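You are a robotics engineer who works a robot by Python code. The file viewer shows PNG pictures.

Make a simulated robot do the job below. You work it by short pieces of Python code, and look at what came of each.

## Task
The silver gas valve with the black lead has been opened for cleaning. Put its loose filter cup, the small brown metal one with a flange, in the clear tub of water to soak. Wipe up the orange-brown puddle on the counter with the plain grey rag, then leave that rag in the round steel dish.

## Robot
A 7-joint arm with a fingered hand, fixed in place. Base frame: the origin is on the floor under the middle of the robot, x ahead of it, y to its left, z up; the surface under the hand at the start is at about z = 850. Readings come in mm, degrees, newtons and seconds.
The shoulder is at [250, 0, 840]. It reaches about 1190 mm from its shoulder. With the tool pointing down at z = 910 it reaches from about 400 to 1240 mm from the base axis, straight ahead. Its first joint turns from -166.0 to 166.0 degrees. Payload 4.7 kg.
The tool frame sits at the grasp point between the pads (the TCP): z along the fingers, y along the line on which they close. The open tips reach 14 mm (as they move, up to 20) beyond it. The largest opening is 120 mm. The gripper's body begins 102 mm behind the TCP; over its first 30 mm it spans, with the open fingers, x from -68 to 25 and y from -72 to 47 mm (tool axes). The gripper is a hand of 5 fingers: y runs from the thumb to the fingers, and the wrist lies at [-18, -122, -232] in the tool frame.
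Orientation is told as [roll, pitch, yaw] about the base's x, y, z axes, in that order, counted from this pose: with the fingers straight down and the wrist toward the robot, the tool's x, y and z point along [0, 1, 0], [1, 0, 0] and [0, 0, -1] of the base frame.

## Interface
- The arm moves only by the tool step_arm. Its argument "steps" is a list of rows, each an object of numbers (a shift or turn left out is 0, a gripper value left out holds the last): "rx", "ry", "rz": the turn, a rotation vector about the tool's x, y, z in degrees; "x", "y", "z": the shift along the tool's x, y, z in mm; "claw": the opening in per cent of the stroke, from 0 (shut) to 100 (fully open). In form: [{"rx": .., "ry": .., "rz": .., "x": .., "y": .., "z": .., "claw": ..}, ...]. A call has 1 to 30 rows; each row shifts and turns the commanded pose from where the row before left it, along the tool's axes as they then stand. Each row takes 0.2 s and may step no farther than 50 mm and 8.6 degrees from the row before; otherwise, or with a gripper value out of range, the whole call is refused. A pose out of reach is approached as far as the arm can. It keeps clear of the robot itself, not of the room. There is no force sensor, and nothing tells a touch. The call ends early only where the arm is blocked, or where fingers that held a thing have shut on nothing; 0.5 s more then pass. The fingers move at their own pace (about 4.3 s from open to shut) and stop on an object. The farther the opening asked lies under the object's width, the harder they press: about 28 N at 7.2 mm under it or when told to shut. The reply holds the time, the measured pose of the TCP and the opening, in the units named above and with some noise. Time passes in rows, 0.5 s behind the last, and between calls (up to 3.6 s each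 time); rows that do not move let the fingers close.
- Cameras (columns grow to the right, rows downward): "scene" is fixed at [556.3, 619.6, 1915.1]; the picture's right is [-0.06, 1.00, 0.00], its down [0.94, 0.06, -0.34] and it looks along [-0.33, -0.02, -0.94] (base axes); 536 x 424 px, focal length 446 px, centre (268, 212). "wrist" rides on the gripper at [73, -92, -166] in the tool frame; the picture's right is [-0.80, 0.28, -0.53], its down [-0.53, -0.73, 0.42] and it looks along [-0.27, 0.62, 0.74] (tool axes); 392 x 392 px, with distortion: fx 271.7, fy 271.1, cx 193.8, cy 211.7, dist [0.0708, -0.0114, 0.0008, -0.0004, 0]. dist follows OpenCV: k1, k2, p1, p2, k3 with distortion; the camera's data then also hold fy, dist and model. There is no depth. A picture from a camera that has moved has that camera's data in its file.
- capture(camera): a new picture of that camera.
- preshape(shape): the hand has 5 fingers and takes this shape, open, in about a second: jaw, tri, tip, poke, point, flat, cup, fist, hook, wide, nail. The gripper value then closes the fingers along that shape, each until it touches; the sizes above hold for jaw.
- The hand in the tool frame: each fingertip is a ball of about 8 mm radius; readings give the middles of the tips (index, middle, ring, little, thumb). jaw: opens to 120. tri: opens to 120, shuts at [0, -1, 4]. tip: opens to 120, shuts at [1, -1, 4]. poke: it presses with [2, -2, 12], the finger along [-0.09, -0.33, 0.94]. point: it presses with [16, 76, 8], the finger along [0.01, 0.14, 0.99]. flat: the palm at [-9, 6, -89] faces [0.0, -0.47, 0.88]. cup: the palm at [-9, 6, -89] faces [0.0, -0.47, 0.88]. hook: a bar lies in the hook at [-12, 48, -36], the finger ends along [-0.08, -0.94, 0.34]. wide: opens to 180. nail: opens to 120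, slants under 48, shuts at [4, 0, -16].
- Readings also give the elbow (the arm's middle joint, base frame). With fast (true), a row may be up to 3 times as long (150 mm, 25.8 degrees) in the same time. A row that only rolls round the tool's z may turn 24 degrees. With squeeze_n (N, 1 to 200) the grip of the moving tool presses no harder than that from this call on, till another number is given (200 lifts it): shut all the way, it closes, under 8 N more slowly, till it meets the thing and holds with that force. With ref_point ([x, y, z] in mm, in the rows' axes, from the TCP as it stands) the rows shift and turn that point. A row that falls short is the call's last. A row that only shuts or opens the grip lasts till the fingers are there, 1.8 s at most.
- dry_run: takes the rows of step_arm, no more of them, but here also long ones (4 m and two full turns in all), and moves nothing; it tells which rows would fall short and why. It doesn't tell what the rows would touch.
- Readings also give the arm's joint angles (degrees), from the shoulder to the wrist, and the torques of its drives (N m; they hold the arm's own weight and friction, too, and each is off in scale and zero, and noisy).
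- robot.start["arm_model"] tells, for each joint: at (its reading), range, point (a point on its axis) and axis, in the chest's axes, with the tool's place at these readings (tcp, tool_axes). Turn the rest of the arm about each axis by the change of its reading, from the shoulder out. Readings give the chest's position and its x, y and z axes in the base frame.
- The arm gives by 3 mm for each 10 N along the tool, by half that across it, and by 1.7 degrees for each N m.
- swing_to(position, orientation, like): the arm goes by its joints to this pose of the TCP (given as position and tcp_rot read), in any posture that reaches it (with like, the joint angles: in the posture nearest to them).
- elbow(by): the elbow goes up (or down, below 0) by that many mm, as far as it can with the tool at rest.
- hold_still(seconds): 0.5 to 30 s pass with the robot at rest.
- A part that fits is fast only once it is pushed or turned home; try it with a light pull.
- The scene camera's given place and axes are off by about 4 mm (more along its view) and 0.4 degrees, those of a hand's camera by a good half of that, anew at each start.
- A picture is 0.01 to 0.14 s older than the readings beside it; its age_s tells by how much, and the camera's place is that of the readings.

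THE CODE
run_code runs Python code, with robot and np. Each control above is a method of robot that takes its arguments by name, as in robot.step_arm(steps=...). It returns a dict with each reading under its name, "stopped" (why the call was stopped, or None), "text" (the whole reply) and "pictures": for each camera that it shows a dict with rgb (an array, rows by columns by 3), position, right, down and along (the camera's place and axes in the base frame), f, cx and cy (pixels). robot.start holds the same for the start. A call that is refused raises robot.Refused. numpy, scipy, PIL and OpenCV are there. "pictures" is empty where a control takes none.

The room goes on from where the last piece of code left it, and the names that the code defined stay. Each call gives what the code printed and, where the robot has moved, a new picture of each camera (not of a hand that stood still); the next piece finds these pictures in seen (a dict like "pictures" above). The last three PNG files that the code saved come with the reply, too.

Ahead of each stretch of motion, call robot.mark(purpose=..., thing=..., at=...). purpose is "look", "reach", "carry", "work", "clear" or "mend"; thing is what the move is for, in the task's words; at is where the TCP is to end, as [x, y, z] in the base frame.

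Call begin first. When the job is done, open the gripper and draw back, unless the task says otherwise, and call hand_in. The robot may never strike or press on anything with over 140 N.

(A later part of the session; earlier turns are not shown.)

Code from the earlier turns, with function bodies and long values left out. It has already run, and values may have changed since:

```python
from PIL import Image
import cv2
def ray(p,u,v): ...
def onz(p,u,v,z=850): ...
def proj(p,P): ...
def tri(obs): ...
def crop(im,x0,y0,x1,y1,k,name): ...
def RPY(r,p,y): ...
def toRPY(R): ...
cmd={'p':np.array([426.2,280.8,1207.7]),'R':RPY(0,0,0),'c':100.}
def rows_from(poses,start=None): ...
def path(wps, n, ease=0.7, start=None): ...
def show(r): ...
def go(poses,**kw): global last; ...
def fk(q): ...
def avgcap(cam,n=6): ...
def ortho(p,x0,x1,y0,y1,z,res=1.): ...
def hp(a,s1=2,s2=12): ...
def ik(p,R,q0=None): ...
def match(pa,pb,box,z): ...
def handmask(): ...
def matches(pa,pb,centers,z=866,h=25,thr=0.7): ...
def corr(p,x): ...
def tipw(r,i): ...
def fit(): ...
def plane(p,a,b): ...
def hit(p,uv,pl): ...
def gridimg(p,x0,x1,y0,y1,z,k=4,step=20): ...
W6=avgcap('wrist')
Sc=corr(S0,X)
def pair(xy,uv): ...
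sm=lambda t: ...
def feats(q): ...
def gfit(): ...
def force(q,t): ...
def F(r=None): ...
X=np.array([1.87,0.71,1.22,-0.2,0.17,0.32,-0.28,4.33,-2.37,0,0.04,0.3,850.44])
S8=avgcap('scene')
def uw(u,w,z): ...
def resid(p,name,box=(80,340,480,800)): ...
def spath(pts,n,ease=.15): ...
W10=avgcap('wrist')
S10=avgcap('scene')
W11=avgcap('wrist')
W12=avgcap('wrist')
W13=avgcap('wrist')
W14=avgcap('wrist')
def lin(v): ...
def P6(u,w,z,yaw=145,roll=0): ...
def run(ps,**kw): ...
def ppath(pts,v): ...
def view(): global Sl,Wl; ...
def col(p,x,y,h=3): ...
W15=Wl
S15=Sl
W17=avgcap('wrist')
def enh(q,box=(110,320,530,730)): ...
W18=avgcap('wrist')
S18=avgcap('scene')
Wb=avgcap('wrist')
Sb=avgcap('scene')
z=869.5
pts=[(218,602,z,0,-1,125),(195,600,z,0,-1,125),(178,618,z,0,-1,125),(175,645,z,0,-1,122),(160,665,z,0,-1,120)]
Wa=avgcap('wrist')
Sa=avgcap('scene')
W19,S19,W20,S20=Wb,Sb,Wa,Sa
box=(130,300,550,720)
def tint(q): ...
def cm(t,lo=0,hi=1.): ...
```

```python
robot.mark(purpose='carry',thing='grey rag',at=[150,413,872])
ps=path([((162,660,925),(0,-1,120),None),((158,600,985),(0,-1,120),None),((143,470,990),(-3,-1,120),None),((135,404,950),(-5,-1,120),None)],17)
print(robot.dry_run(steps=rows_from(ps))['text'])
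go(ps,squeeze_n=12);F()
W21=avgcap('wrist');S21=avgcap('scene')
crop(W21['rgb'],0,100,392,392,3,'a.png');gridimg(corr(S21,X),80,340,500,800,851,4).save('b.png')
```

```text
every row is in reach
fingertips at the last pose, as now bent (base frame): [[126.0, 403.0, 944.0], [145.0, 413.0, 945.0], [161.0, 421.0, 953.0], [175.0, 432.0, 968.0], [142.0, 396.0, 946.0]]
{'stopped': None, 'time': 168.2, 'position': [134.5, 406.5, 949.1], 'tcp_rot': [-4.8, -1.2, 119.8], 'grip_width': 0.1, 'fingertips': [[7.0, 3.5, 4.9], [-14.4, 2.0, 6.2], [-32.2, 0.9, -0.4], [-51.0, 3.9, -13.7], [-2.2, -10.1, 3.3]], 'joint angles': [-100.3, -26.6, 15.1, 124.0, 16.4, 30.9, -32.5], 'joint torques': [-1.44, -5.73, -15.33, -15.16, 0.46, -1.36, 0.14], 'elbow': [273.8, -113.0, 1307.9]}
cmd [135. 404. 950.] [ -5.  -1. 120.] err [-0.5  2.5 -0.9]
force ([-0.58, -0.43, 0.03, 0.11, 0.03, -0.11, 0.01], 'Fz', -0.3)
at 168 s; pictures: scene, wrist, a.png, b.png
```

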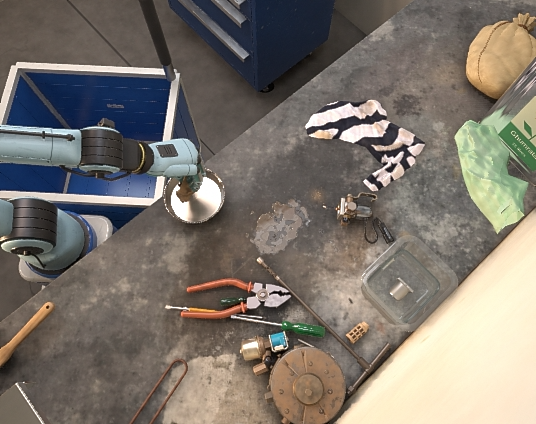

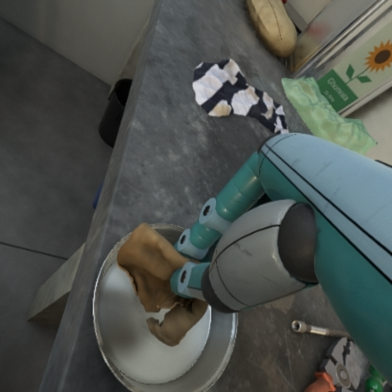

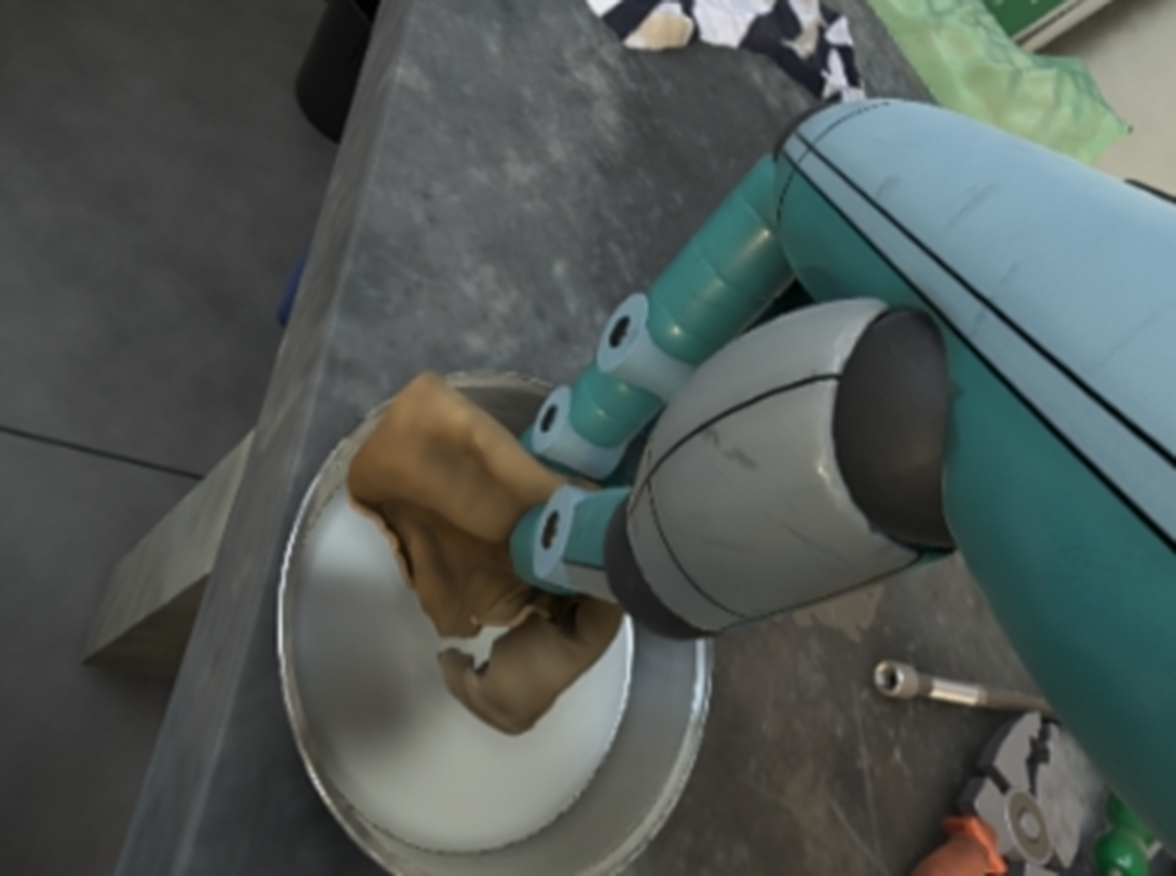

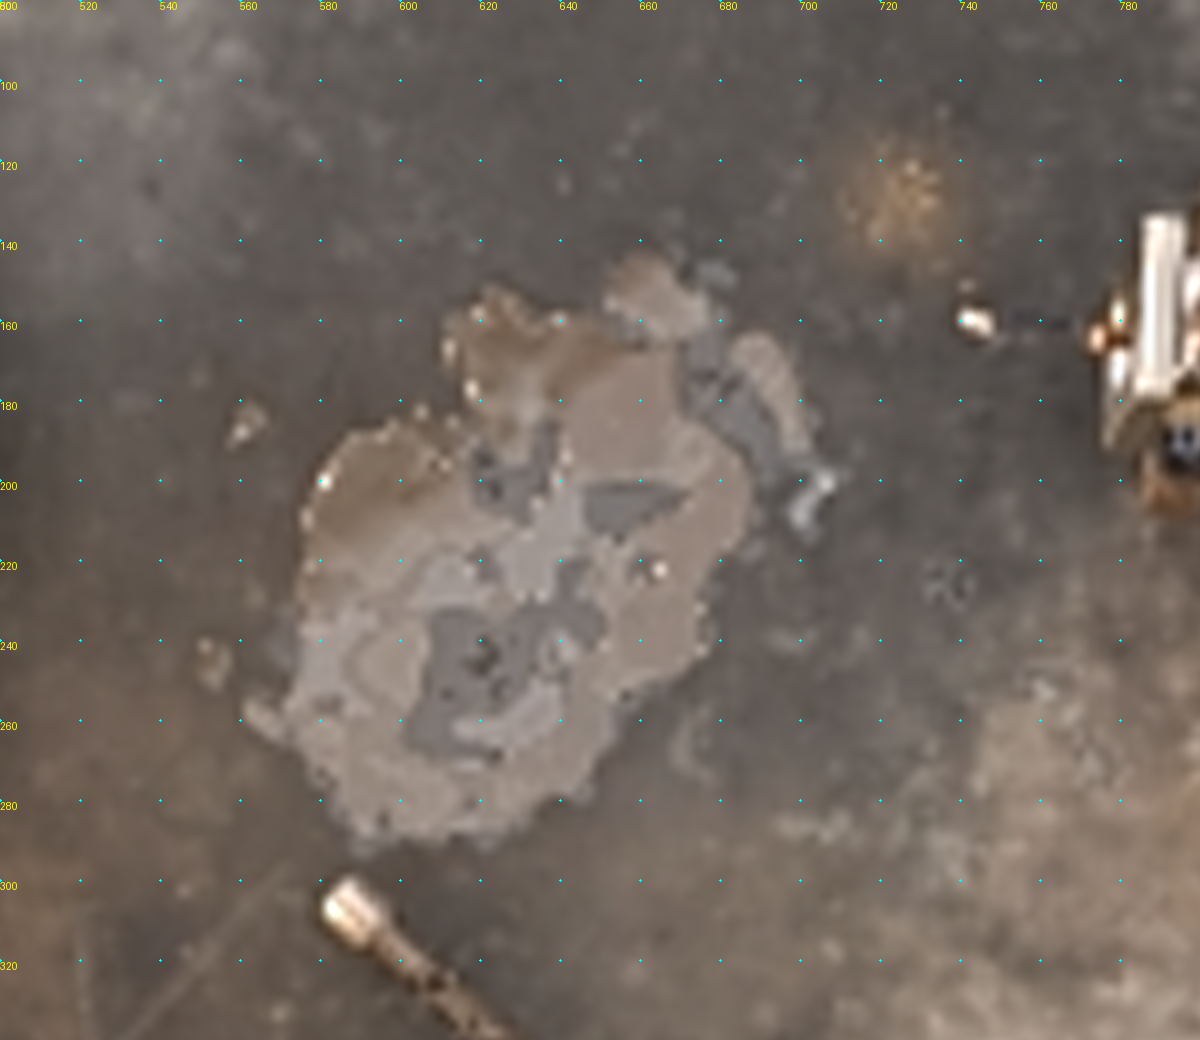

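```python
robot.mark(purpose='work',thing='grey rag',at=[150,414,856])
go(path([((140,410,915),(-3,-1,120),None),((160,420,895),(-2,-1,120),None),((150,414,874),(0,-1,120),None),((150,414,856),(0,-1,120),None)],12,ease=.5),squeeze_n=200);F()
last=robot.hold_still(seconds=4);F()
W22=avgcap('wrist');S22=avgcap('scene')
crop(W22['rgb'],60,170,300,392,5,'a.png');crop(S22['rgb'],150,150,240,240,10,'b.png')
```

```text
{'stopped': None, 'time': 171.1, 'position': [151.2, 416.3, 879.3], 'tcp_rot': [-0.9, -1.6, 119.8], 'grip_width': 0.1, 'fingertips': [[8.5, 2.9, 5.4], [-12.3, 2.4, 4.9], [-32.2, 0.9, -0.4], [-51.0, 3.9, -13.7], [-0.7, -8.4, 4.3]], 'joint angles': [-94.2, -25.8, 23.4, 125.0, 36.0, 25.9, -54.2], 'joint torques': [-2.18, 14.66, 9.21, 8.87, -1.36, 1.33, -0.16], 'elbow': [256.2, -72.0, 1306.9]}
cmd [150. 414. 856.] [  0.  -1. 120.] err [ 1.2  2.3 23.3]
force ([-1.32, 21.68, 26.04, 23.18, -1.92, 2.15, -0.26], 'Fz', 44.3)
force ([0.29, 21.13, 27.13, 24.59, -2.53, 2.66, -0.42], 'Fz', 47.9)
at 175 s; pictures: scene, wrist, a.png, b.png
```

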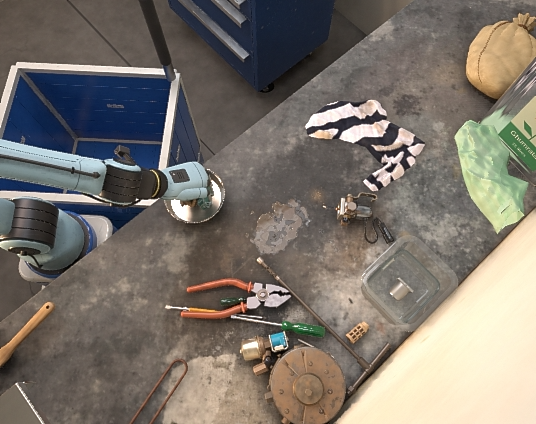

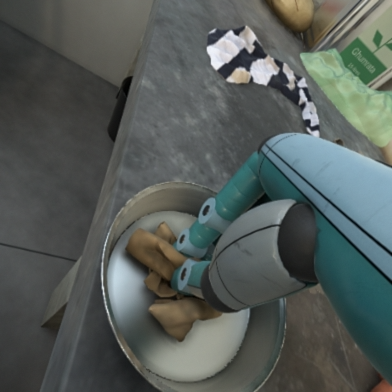

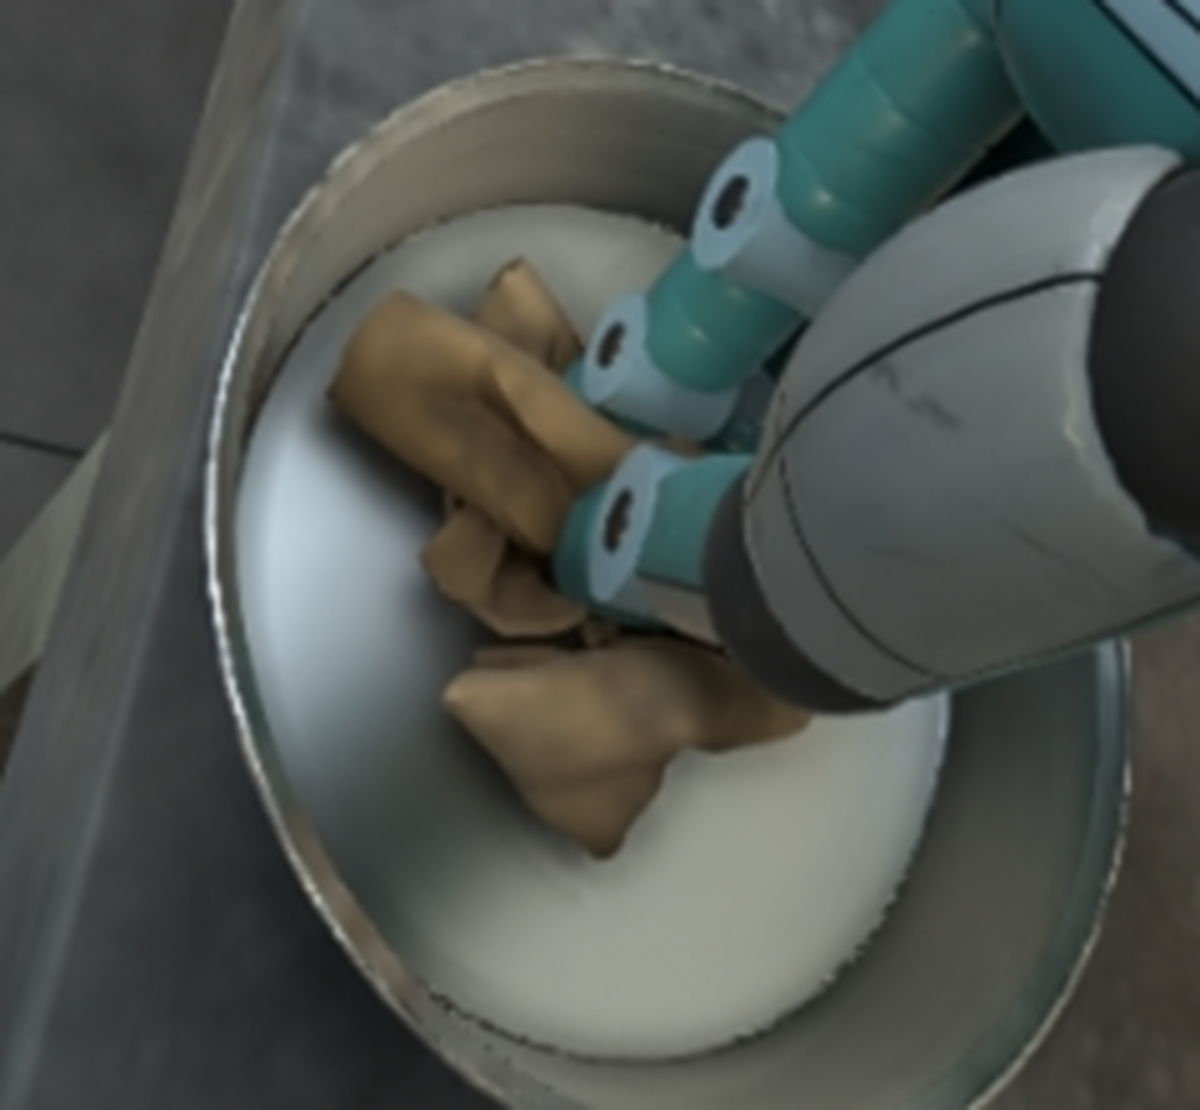

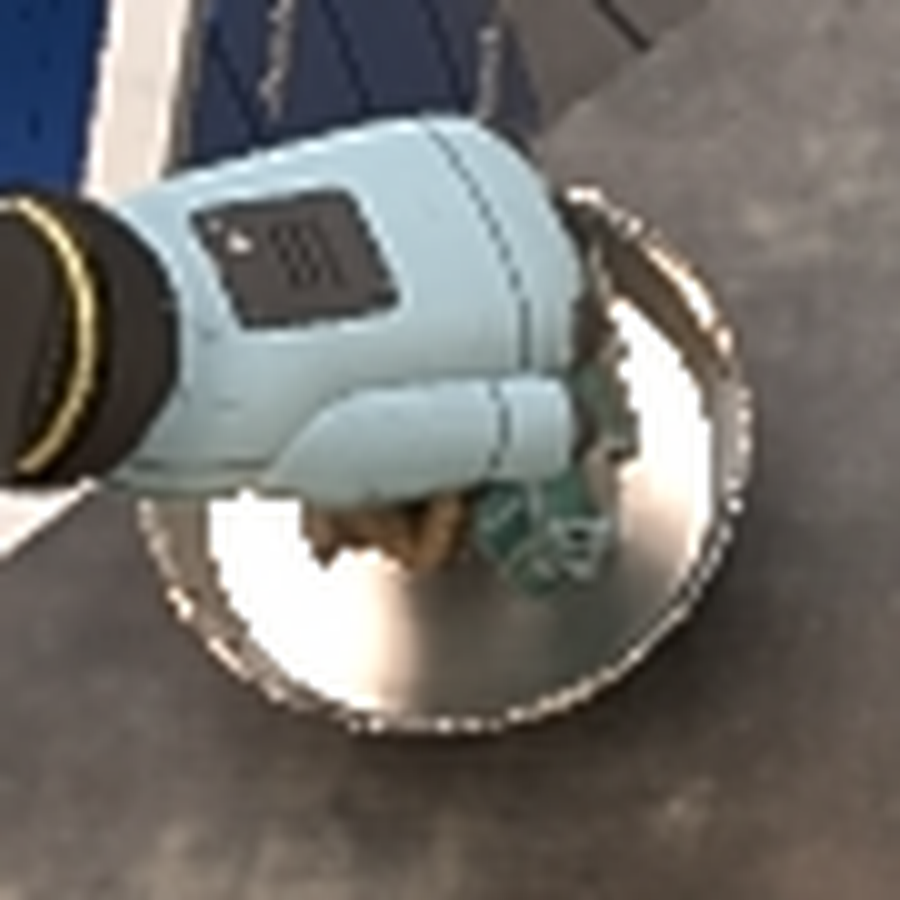

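```python
robot.mark(purpose='work',thing='grey rag',at=[165,435,965])
go([(np.array(p,float),cmd['R'],None) for p in[(150,414,885),(151,416,920),(157,425,950),(165,435,965)]]);F()
W23=avgcap('wrist');S23=avgcap('scene')
crop(W23['rgb'],30,170,270,392,5,'a.png');crop(S23['rgb'],150,150,240,240,10,'b.png')
```

```text
{'stopped': None, 'time': 176.6, 'position': [164.9, 433.7, 965.9], 'tcp_rot': [0.1, -1.0, 120.1], 'grip_width': 0.1, 'fingertips': [[8.5, 2.9, 5.4], [-11.7, 3.2, 5.2], [-32.2, 0.9, -0.4], [-51.0, 3.9, -13.7], [-0.7, -8.4, 4.3]], 'joint angles': [-91.1, -23.6, 16.5, 117.9, 28.8, 38.4, -46.8], 'joint torques': [-0.62, -6.87, -16.35, -15.71, 0.86, -1.02, 0.13], 'elbow': [251.0, -87.5, 1313.0]}
cmd [165. 435. 965.] [  0.  -1. 120.] err [-0.1 -1.3  0.9]
force ([0.24, 0.52, 0.15, -0.48, 0.16, -0.08, 0.04], 'Fz', -0.7)
at 177 s; pictures: scene, wrist, a.png, b.png
```

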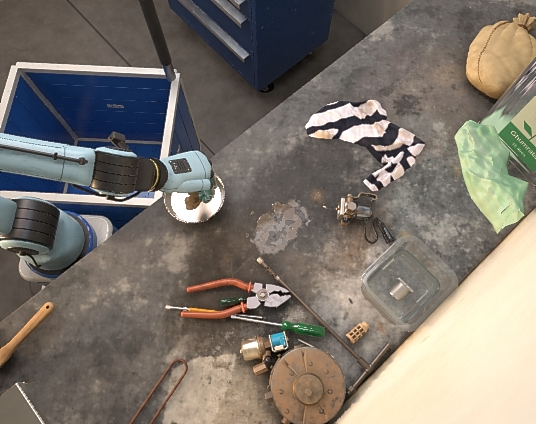

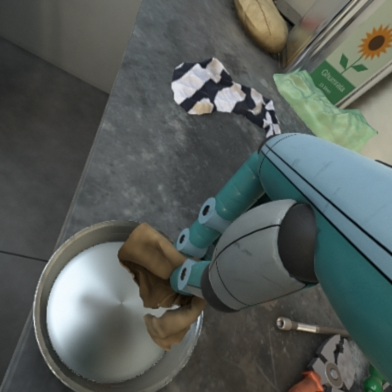

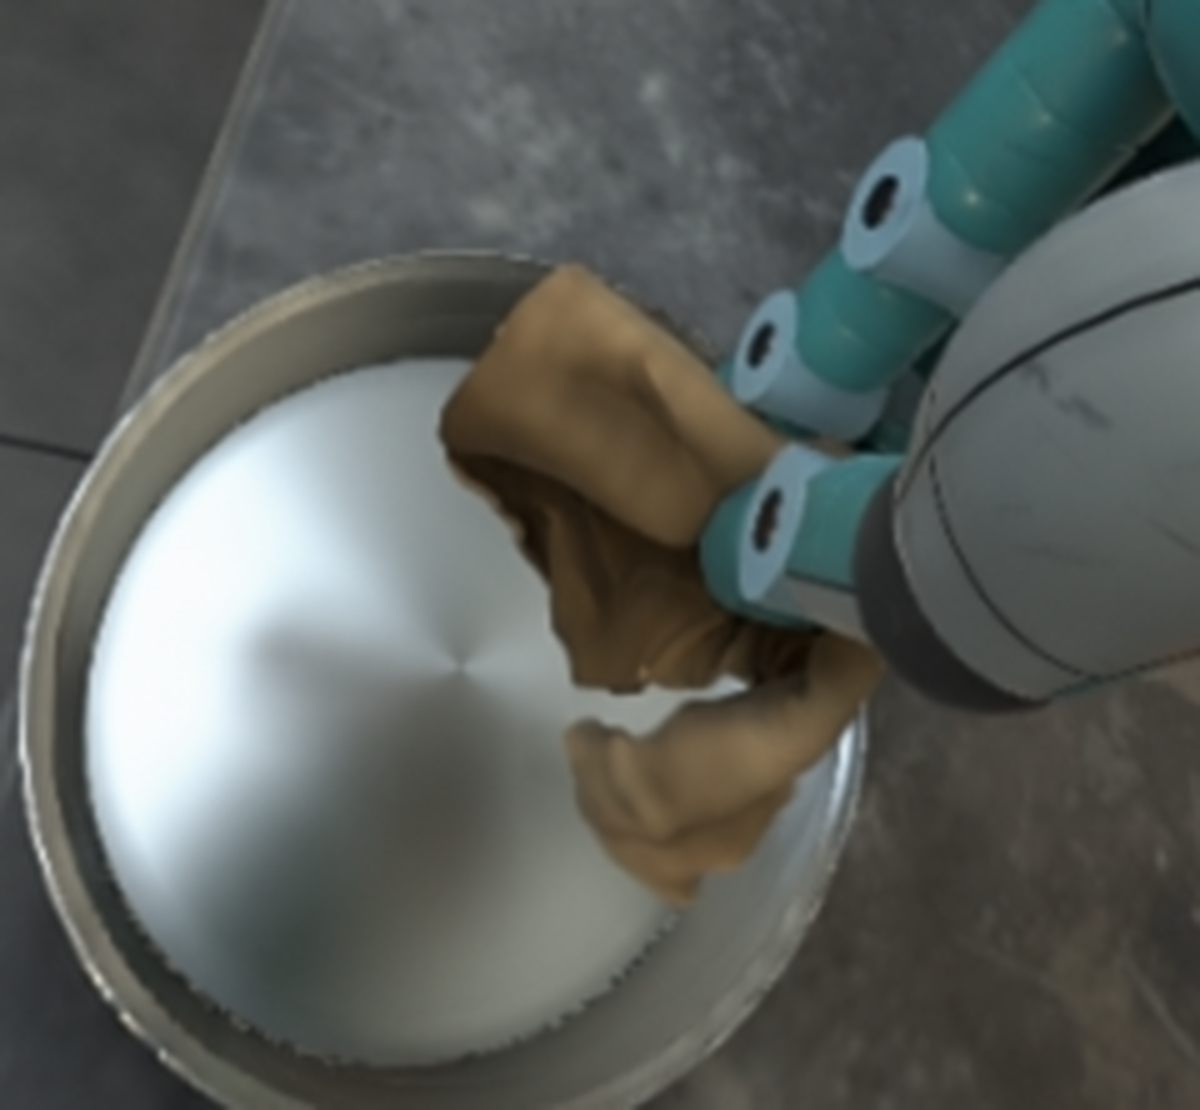

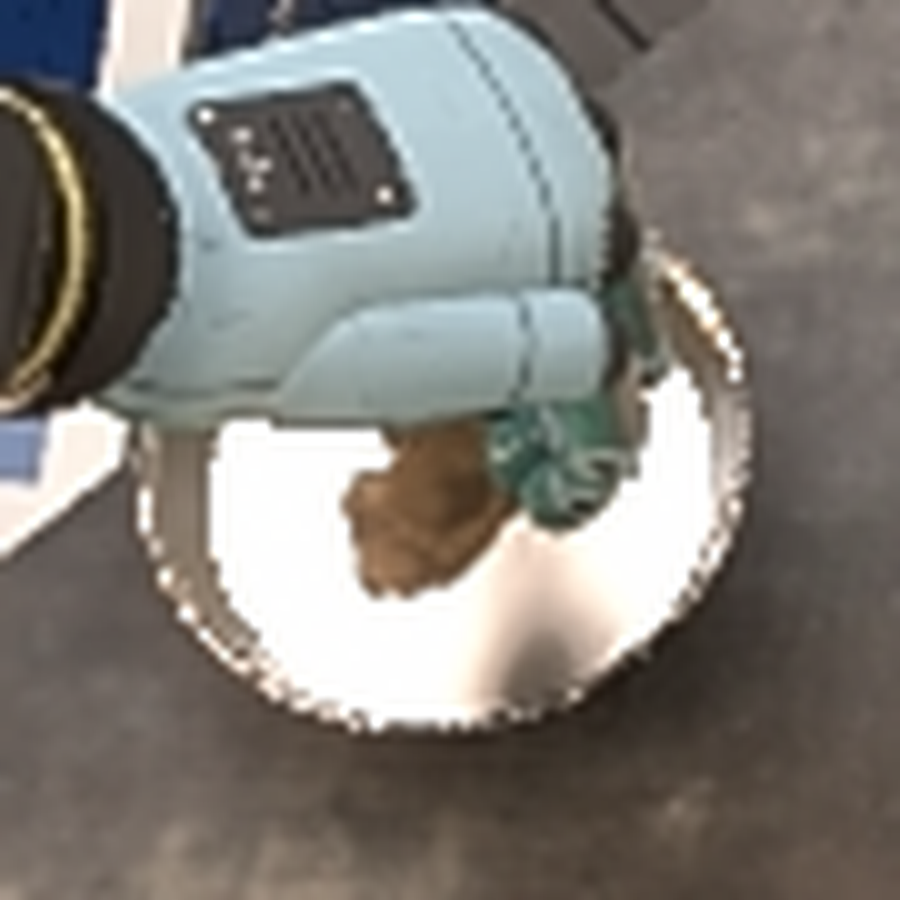

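```python
def px(q,u,v,h=3):return lin(q['rgb'][v-h:v+h+1,u-h:u+h+1].reshape(-1,3).astype(float)).mean(0)
for n,q in[('66',W11),('116',W17),('139',W18),('168',W21),('175',W22),('177',W23)]:
    ref=px(q,240,250);o=[]
    for uv in[(146,238),(160,258),(150,283),(172,330)]:
        c=px(q,*uv)/ref;o.append(np.round([c[0],c[1]/c[0],c[2]/c[0]],2).tolist())
    print(n,np.round(ref/ref[1],2).tolist(),o)
Image.fromarray(np.hstack([q['rgb'][210:365,105:225] for q in(W11,W17,W18,W21,W23)])).resize((600*3,155*3),Image.LANCZOS).save('a.png')
Image.fromarray(np.hstack([enh(S21),enh(S23)])).save('b.png')
```

```text
66 [0.93, 1.0, 0.88] [[0.5, 0.71, 0.55], [0.78, 0.59, 0.38], [0.7, 0.54, 0.26], [0.24, 0.86, 0.82]]
116 [0.86, 1.0, 0.98] [[1.11, 0.57, 0.28], [0.75, 0.56, 0.26], [0.44, 0.56, 0.29], [0.95, 0.63, 0.4]]
139 [0.86, 1.0, 0.98] [[1.11, 0.57, 0.28], [0.75, 0.56, 0.27], [0.45, 0.56, 0.29], [0.72, 0.69, 0.51]]
168 [0.92, 1.0, 0.92] [[2.01, 0.58, 0.28], [0.68, 0.54, 0.25], [0.41, 0.51, 0.21], [0.88, 0.67, 0.39]]
175 [0.84, 1.0, 1.02] [[2.08, 0.57, 0.28], [0.67, 0.56, 0.27], [0.98, 0.57, 0.28], [0.93, 0.61, 0.32]]
177 [0.84, 1.0, 1.01] [[1.61, 0.55, 0.26], [0.74, 0.55, 0.26], [0.25, 0.53, 0.24], [1.18, 0.56, 0.27]]
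at 177 s; pictures: a.png, b.png
```

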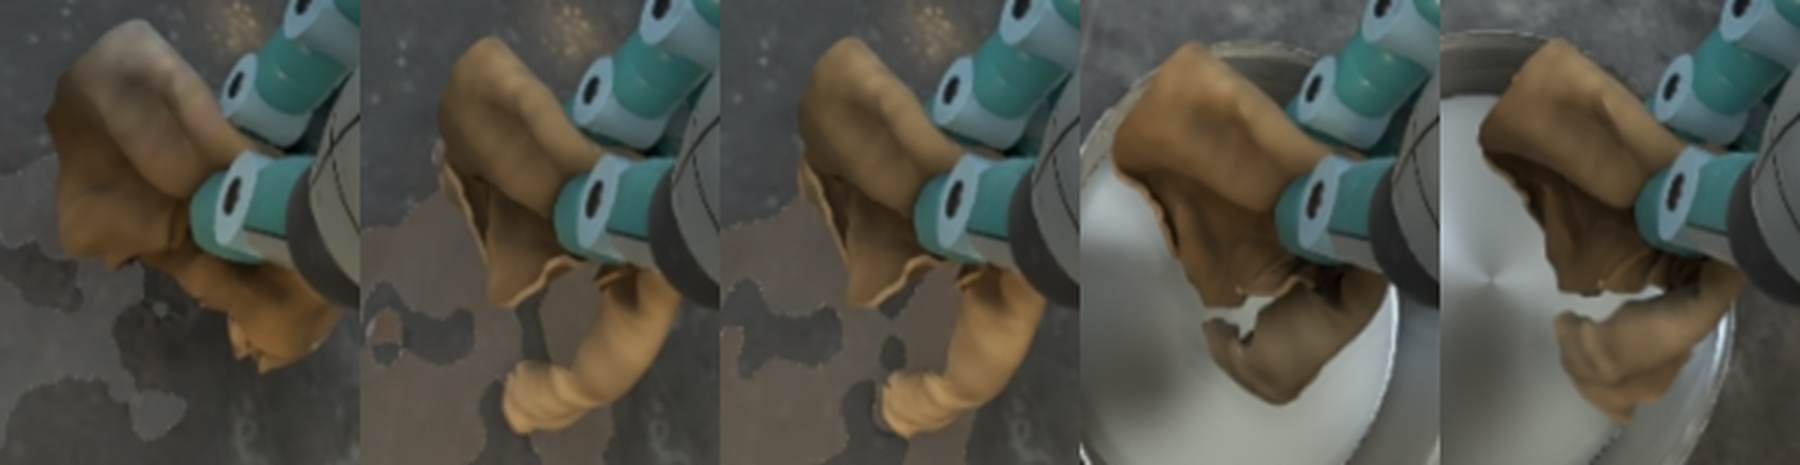

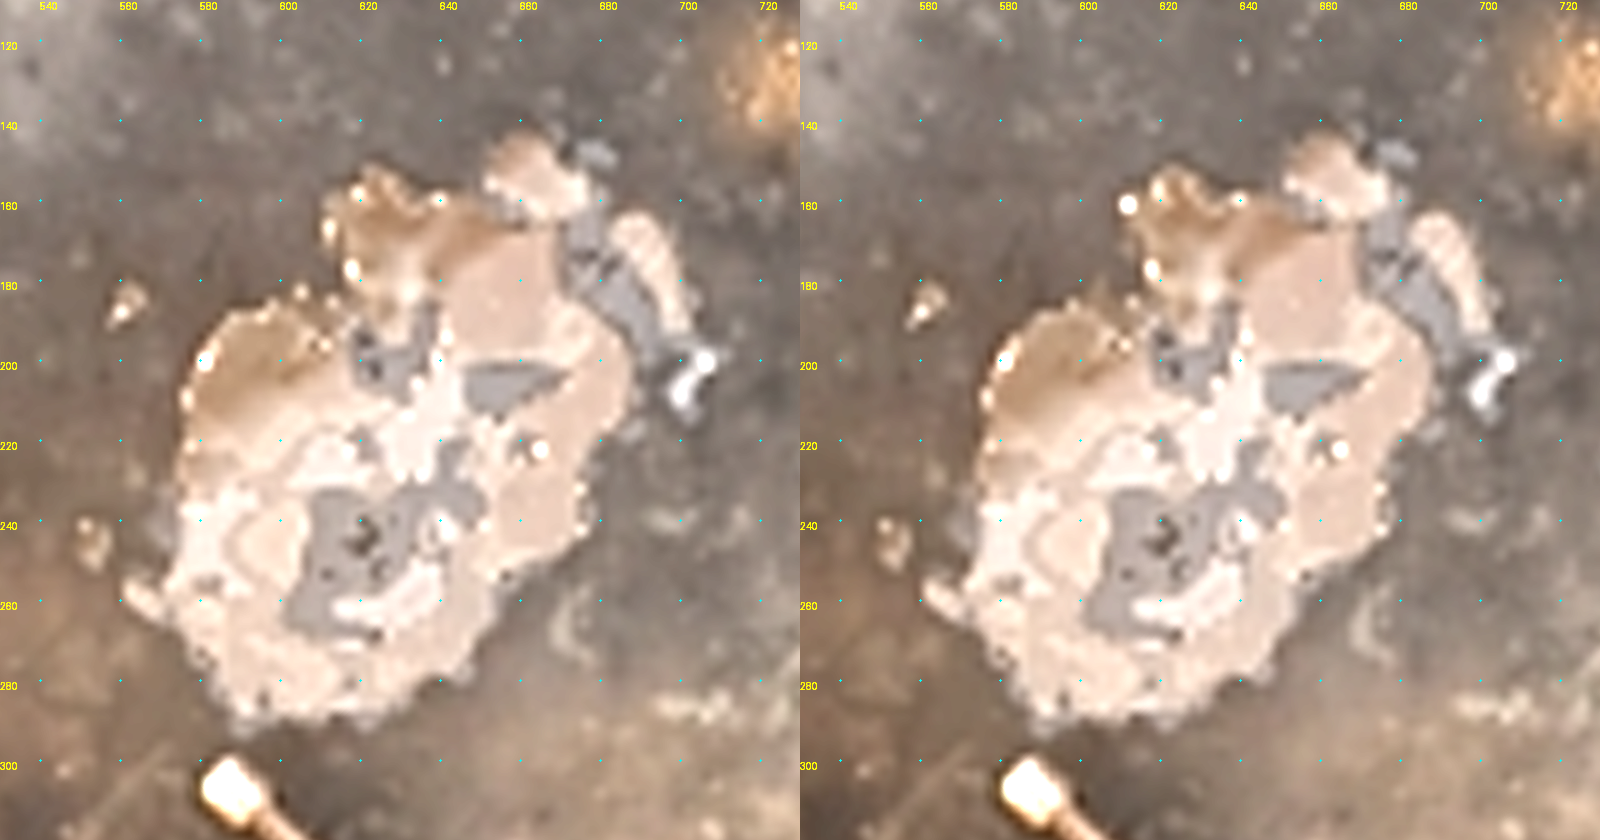

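```python
box=(175,250,570,630)
def hpimg(q,box,res=.15):
    a=ortho(corr(q,X),*box,851,res).astype(np.float32);g=a.mean(2)
    return cv2.GaussianBlur(g,(0,0),.8/res)-cv2.GaussianBlur(g,(0,0),3/res)
hs=[hpimg(q,box) for q in(W6,W11,W18)]
Image.fromarray(np.hstack([np.clip(128+h*90,0,255).astype(np.uint8) for h in hs])).save('a.png')
m=np.zeros(hs[0].shape,np.uint8);cv2.fillPoly(m,[np.array([((y-570)/.15,(x-175)/.15) for x,y in[(203,587),(230,590),(230,601),(215,595)]],np.int32)],1);m=m>0
for h in hs[1:]:print(np.polyfit(h[m],hs[0][m],1).round(2).tolist(),np.corrcoef(h[m],hs[0][m])[0,1],h[m].std(),hs[0][m].std())
box=(140,260,565,680)
Image.fromarray(np.hstack([np.clip((ortho(corr(S8,X),*box,851,.25)[...,c].astype(float)-o)*10,0,255).astype(np.uint8) for c,o in[(0,155),(1,95),(2,50)]])).save('b.png')
print([ (y,col(S8,205,y,1.5).round().tolist()) for y in range(572,640,4)])
```

```text
[0.14, 0.24] 0.5260994494365011 0.8628362 0.23420875
[0.15, 0.22] 0.4283706125711858 0.6593797 0.23420875
[(572, [93.0, 82.0, 74.0]), (576, [86.0, 69.0, 58.0]), (580, [161.0, 126.0, 103.0]), (584, [149.0, 98.0, 64.0]), (588, [166.0, 108.0, 67.0]), (592, [167.0, 108.0, 65.0]), (596, [169.0, 109.0, 64.0]), (600, [170.0, 109.0, 63.0]), (604, [171.0, 109.0, 64.0]), (608, [173.0, 111.0, 66.0]), (612, [171.0, 109.0, 62.0]), (616, [171.0, 109.0, 62.0]), (620, [171.0, 109.0, 61.0]), (624, [170.0, 108.0, 61.0]), (628, [168.0, 107.0, 61.0]), (632, [167.0, 106.0, 61.0]), (636, [165.0, 105.0, 61.0])]
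at 177 s; pictures: a.png, b.png
```

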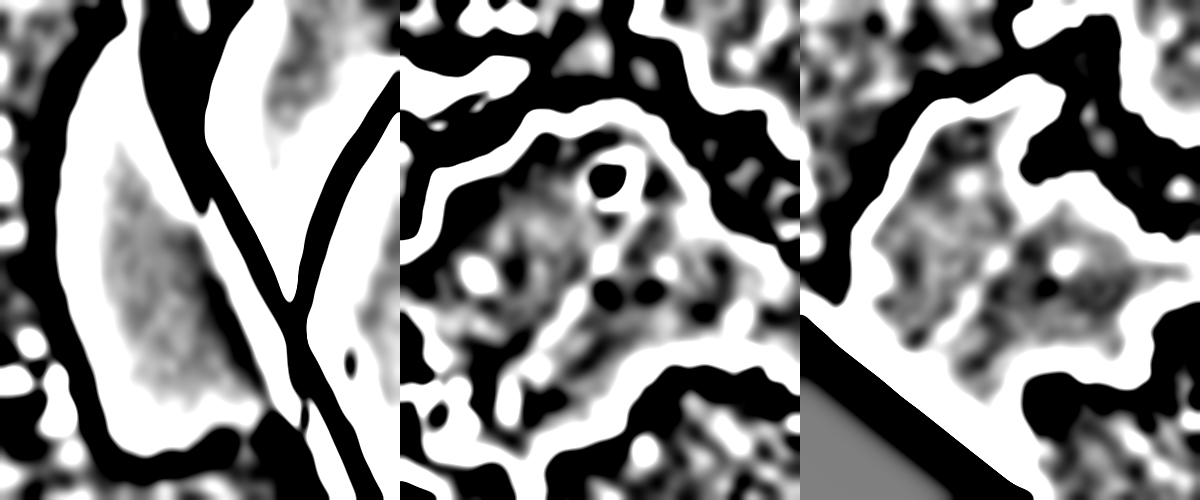

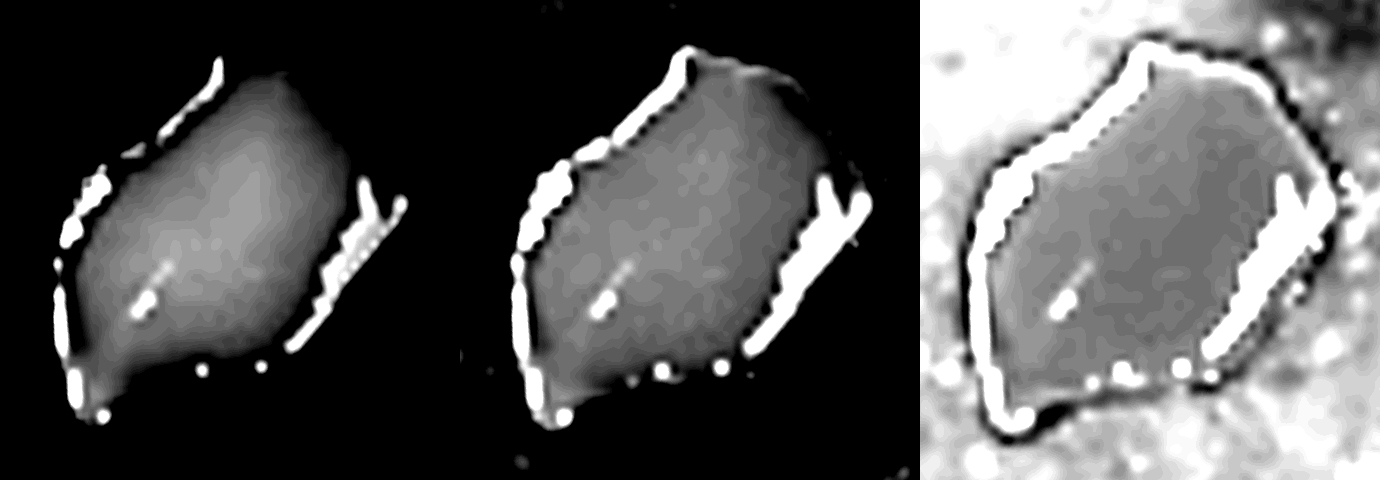

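```python
robot.mark(purpose='carry',thing='grey rag',at=[250,660,868])
go(path([((195,520,985),(0,-1,124),None),((240,640,950),(0,-1,130),None),((254,662,895),(0,-1,130),None),((250,660,868),(0,-1,130),None)],14,ease=.6));F()
robot.mark(purpose='work',thing='orange-brown puddle',at=[145,660,857])
z=857.
pts=[(240,660,z,0,-1,130),(195,668,z,0,-1,130),(235,652,z,0,-1,130),(195,660,z,0,-1,130),(145,660,z,0,-1,130)]
run(ppath(pts,70))
W24=avgcap('wrist');S24=avgcap('scene')
Image.fromarray(np.hstack([enh(W24),enh(S24)])).save('a.png')
```

```text
{'stopped': None, 'time': 180.2, 'position': [249.5, 657.6, 867.2], 'tcp_rot': [0.1, -0.9, 129.8], 'grip_width': 0.1, 'fingertips': [[8.5, 2.9, 5.4], [-11.7, 3.2, 5.2], [-32.2, 0.9, -0.4], [-51.0, 3.9, -13.7], [-0.7, -8.4, 4.3]], 'joint angles': [-80.7, 6.9, 22.0, 90.7, 43.7, 42.4, -77.5], 'joint torques': [-1.45, -25.28, -23.74, -13.51, 1.07, -0.32, 0.16], 'elbow': [280.7, 183.4, 1274.6]}
cmd [250. 660. 868.] [  0.  -1. 130.] err [-0.5 -2.4 -0.8]
force ([-0.59, 0.48, 0.59, 0.7, 0.1, -0.07, 0.07], 'Fz', 0.5)
{'stopped': None, 'time': 183.5, 'position': [146.4, 662.0, 864.7], 'tcp_rot': [-0.4, -0.9, 129.7], 'grip_width': 0.1, 'fingertips': [[8.5, 2.9, 5.4], [-11.7, 3.2, 5.2], [-32.2, 0.9, -0.4], [-51.0, 3.9, -13.7], [-0.7, -8.4, 4.3]], 'joint angles': [-91.0, 6.2, 22.3, 91.6, 41.0, 35.5, -67.7], 'joint torques': [-4.67, -16.18, -14.86, -7.53, 0.85, 0.43, 0.18], 'elbow': [245.7, 184.5, 1276.6]}
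cmd [145. 660. 857.] [  0.  -1. 130.] err [1.4 2.  7.7]
force ([-3.81, 9.4, 9.54, 6.83, 0.04, 0.93, 0.09], 'Fz', 12.3)
at 183 s; pictures: scene, wrist, a.png
```

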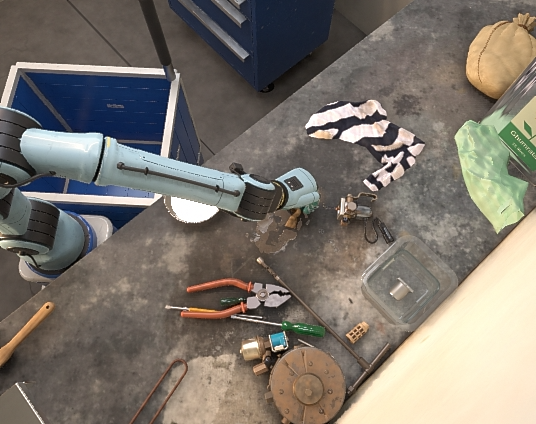

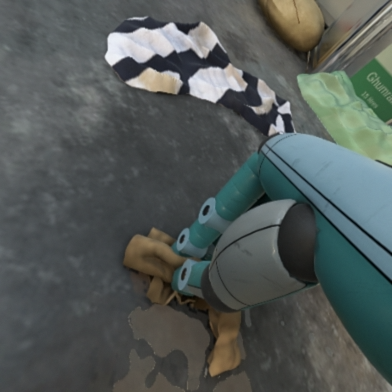

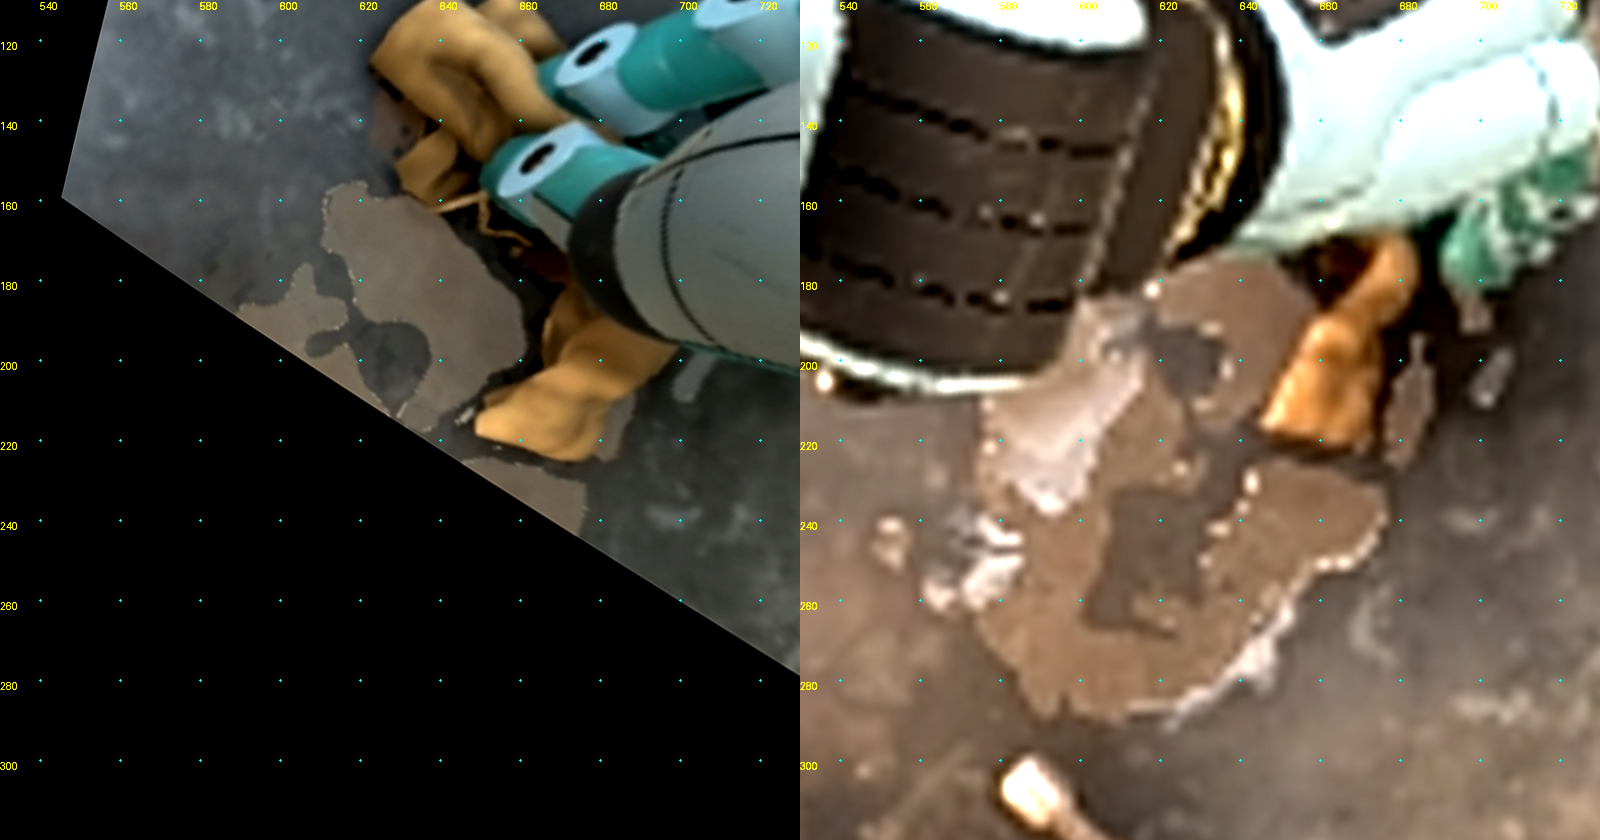

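```python
box=(130,300,550,720)
Image.fromarray(np.vstack([np.hstack([cm(tint(q),-.2,1) for q in(W19,W20,W24)]),np.hstack([cm(tint(q),0,1.5) for q in(S18,S20,S24)])])).save('a.png')
def ti(q,x,y):
    c=lin(col(q,x,y));return round(float((c[0]-c[2])/c[1]),2)
for xy in[(235,665),(240,652),(210,682),(275,620),(245,615),(180,645),(170,625),(240,690)]:
    print(xy,[(ti(q,*xy),col(q,*xy).round().tolist()) for q in(S20,S24)],[ti(q,*xy) for q in(W19,W20,W24)])
```

```text
(235, 665) [(0.94, [107.0, 86.0, 69.0]), (0.79, [102.0, 84.0, 71.0])] [-0.37, 0.5, 0.38]
code49:5: RuntimeWarning: invalid value encountered in scalar divide
  c=lin(col(q,x,y));return round(float((c[0]-c[2])/c[1]),2)
(240, 652) [(0.86, [108.0, 88.0, 73.0]), (0.78, [108.0, 90.0, 75.0])] [-0.52, 0.43, nan]
(210, 682) [(1.05, [103.0, 80.0, 64.0]), (0.65, [86.0, 72.0, 63.0])] [-0.31, 0.39, 0.96]
(275, 620) [(0.76, [107.0, 90.0, 75.0]), (0.76, [104.0, 87.0, 73.0])] [0.63, nan, nan]
(245, 615) [(0.6, [86.0, 74.0, 64.0]), (0.59, [87.0, 74.0, 65.0])] [-0.04, nan, nan]
(180, 645) [(0.24, [128.0, 128.0, 113.0]), (0.79, [98.0, 80.0, 68.0])] [0.33, 1.21, 0.39]
(170, 625) [(1.1, [33.0, 25.0, 15.0]), (0.71, [100.0, 87.0, 70.0])] [0.26, 1.09, 0.3]
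(240, 690) [(0.41, [77.0, 70.0, 63.0]), (0.36, [80.0, 73.0, 67.0])] [0.18, 0.09, 0.06]
at 183 s; pictures: a.png
```

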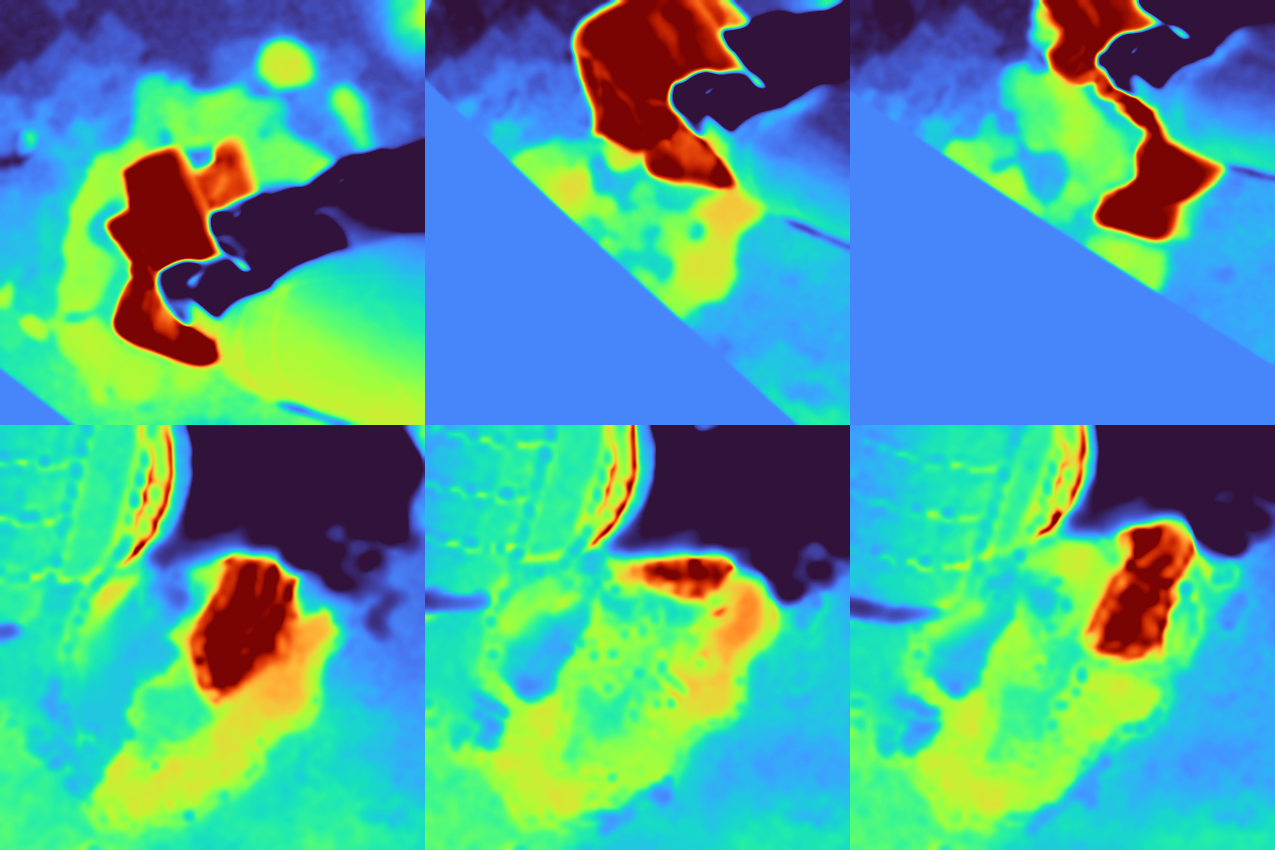

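```python
z=857.
lanes=[(178,684),(210,680),(242,662),(160,662),(160,646),(258,642),(268,626),(160,628),(162,612),(268,608),(264,592),(188,594),(200,578),(256,574),(262,600),(200,612),(250,634),(190,648),(145,660)]
pts=[(x,y,z,0,-1,130) for x,y in lanes]
robot.mark(purpose='work',thing='orange-brown puddle',at=[145,660,857])
ps=ppath(pts,95);print(len(ps));run(ps)
W25=avgcap('wrist');S25=avgcap('scene')
Image.fromarray(np.hstack([enh(W25),enh(S25)])).save('a.png')
Image.fromarray(np.hstack([cm(tint(q),-.2,1) for q in(W24,W25)]+[cm(tint(q),0,1.5) for q in(S24,S25)])).save('b.png')
for xy in[(235,665),(240,652),(210,682),(275,620),(245,615),(260,590),(180,645),(170,625),(240,690)]:
    print(xy,[(ti(q,*xy),col(q,*xy).round().tolist()) for q in(S24,S25)])
```

```text
52
{'stopped': None, 'time': 190.0, 'position': [265.9, 600.6, 865.9], 'tcp_rot': [-0.3, -1.3, 129.8], 'grip_width': 0.1, 'fingertips': [[8.5, 2.9, 5.4], [-11.7, 3.2, 5.2], [-32.2, 0.9, -0.4], [-51.0, 3.9, -13.7], [-0.7, -8.4, 4.3]], 'joint angles': [-77.9, -0.4, 24.3, 98.3, 46.6, 41.9, -83.3], 'joint torques': [0.52, -13.08, -12.75, -4.32, -1.1, 0.51, 0.04], 'elbow': [280.3, 133.4, 1292.6]}
cmd [266.2 597.2 857. ] [  0.  -1. 130.] err [-0.3  3.4  8.9]
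force ([1.38, 8.72, 10.2, 9.59, -2.08, 0.63, -0.05], 'Fz', 18.7)
{'stopped': None, 'time': 194.9, 'position': [147.4, 659.2, 864.8], 'tcp_rot': [-0.6, -0.9, 130.2], 'grip_width': 0.1, 'fingertips': [[8.5, 2.9, 5.4], [-11.7, 3.2, 5.2], [-32.2, 0.9, -0.4], [-51.0, 3.9, -13.7], [-0.7, -8.4, 4.3]], 'joint angles': [-90.9, 7.0, 20.4, 93.2, 41.4, 35.4, -68.8], 'joint torques': [-5.12, -14.52, -13.16, -6.5, 0.83, 0.51, 0.21], 'elbow': [248.6, 181.4, 1279.7]}
cmd [145. 660. 857.] [  0.  -1. 130.] err [ 2.4 -0.8  7.8]
force ([-4.26, 11.05, 10.94, 7.81, 0.02, 0.99, 0.12], 'Fz', 14.2)
(235, 665) [(0.79, [102.0, 84.0, 71.0]), (1.54, [159.0, 116.0, 78.0])]
(240, 652) [(0.78, [108.0, 90.0, 75.0]), (0.52, [77.0, 67.0, 60.0])]
(210, 682) [(0.65, [86.0, 72.0, 63.0]), (1.24, [85.0, 65.0, 44.0])]
(275, 620) [(0.76, [104.0, 87.0, 73.0]), (0.5, [102.0, 90.0, 81.0])]
(245, 615) [(0.59, [87.0, 74.0, 65.0]), (0.56, [88.0, 77.0, 68.0])]
(260, 590) [(0.8, [113.0, 94.0, 78.0]), (0.5, [109.0, 96.0, 86.0])]
(180, 645) [(0.79, [98.0, 80.0, 68.0]), (0.35, [62.0, 57.0, 52.0])]
(170, 625) [(0.71, [100.0, 87.0, 70.0]), (0.84, [80.0, 68.0, 50.0])]
(240, 690) [(0.36, [80.0, 73.0, 67.0]), (0.31, [70.0, 65.0, 60.0])]
at 195 s; pictures: scene, wrist, a.png, b.png
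```

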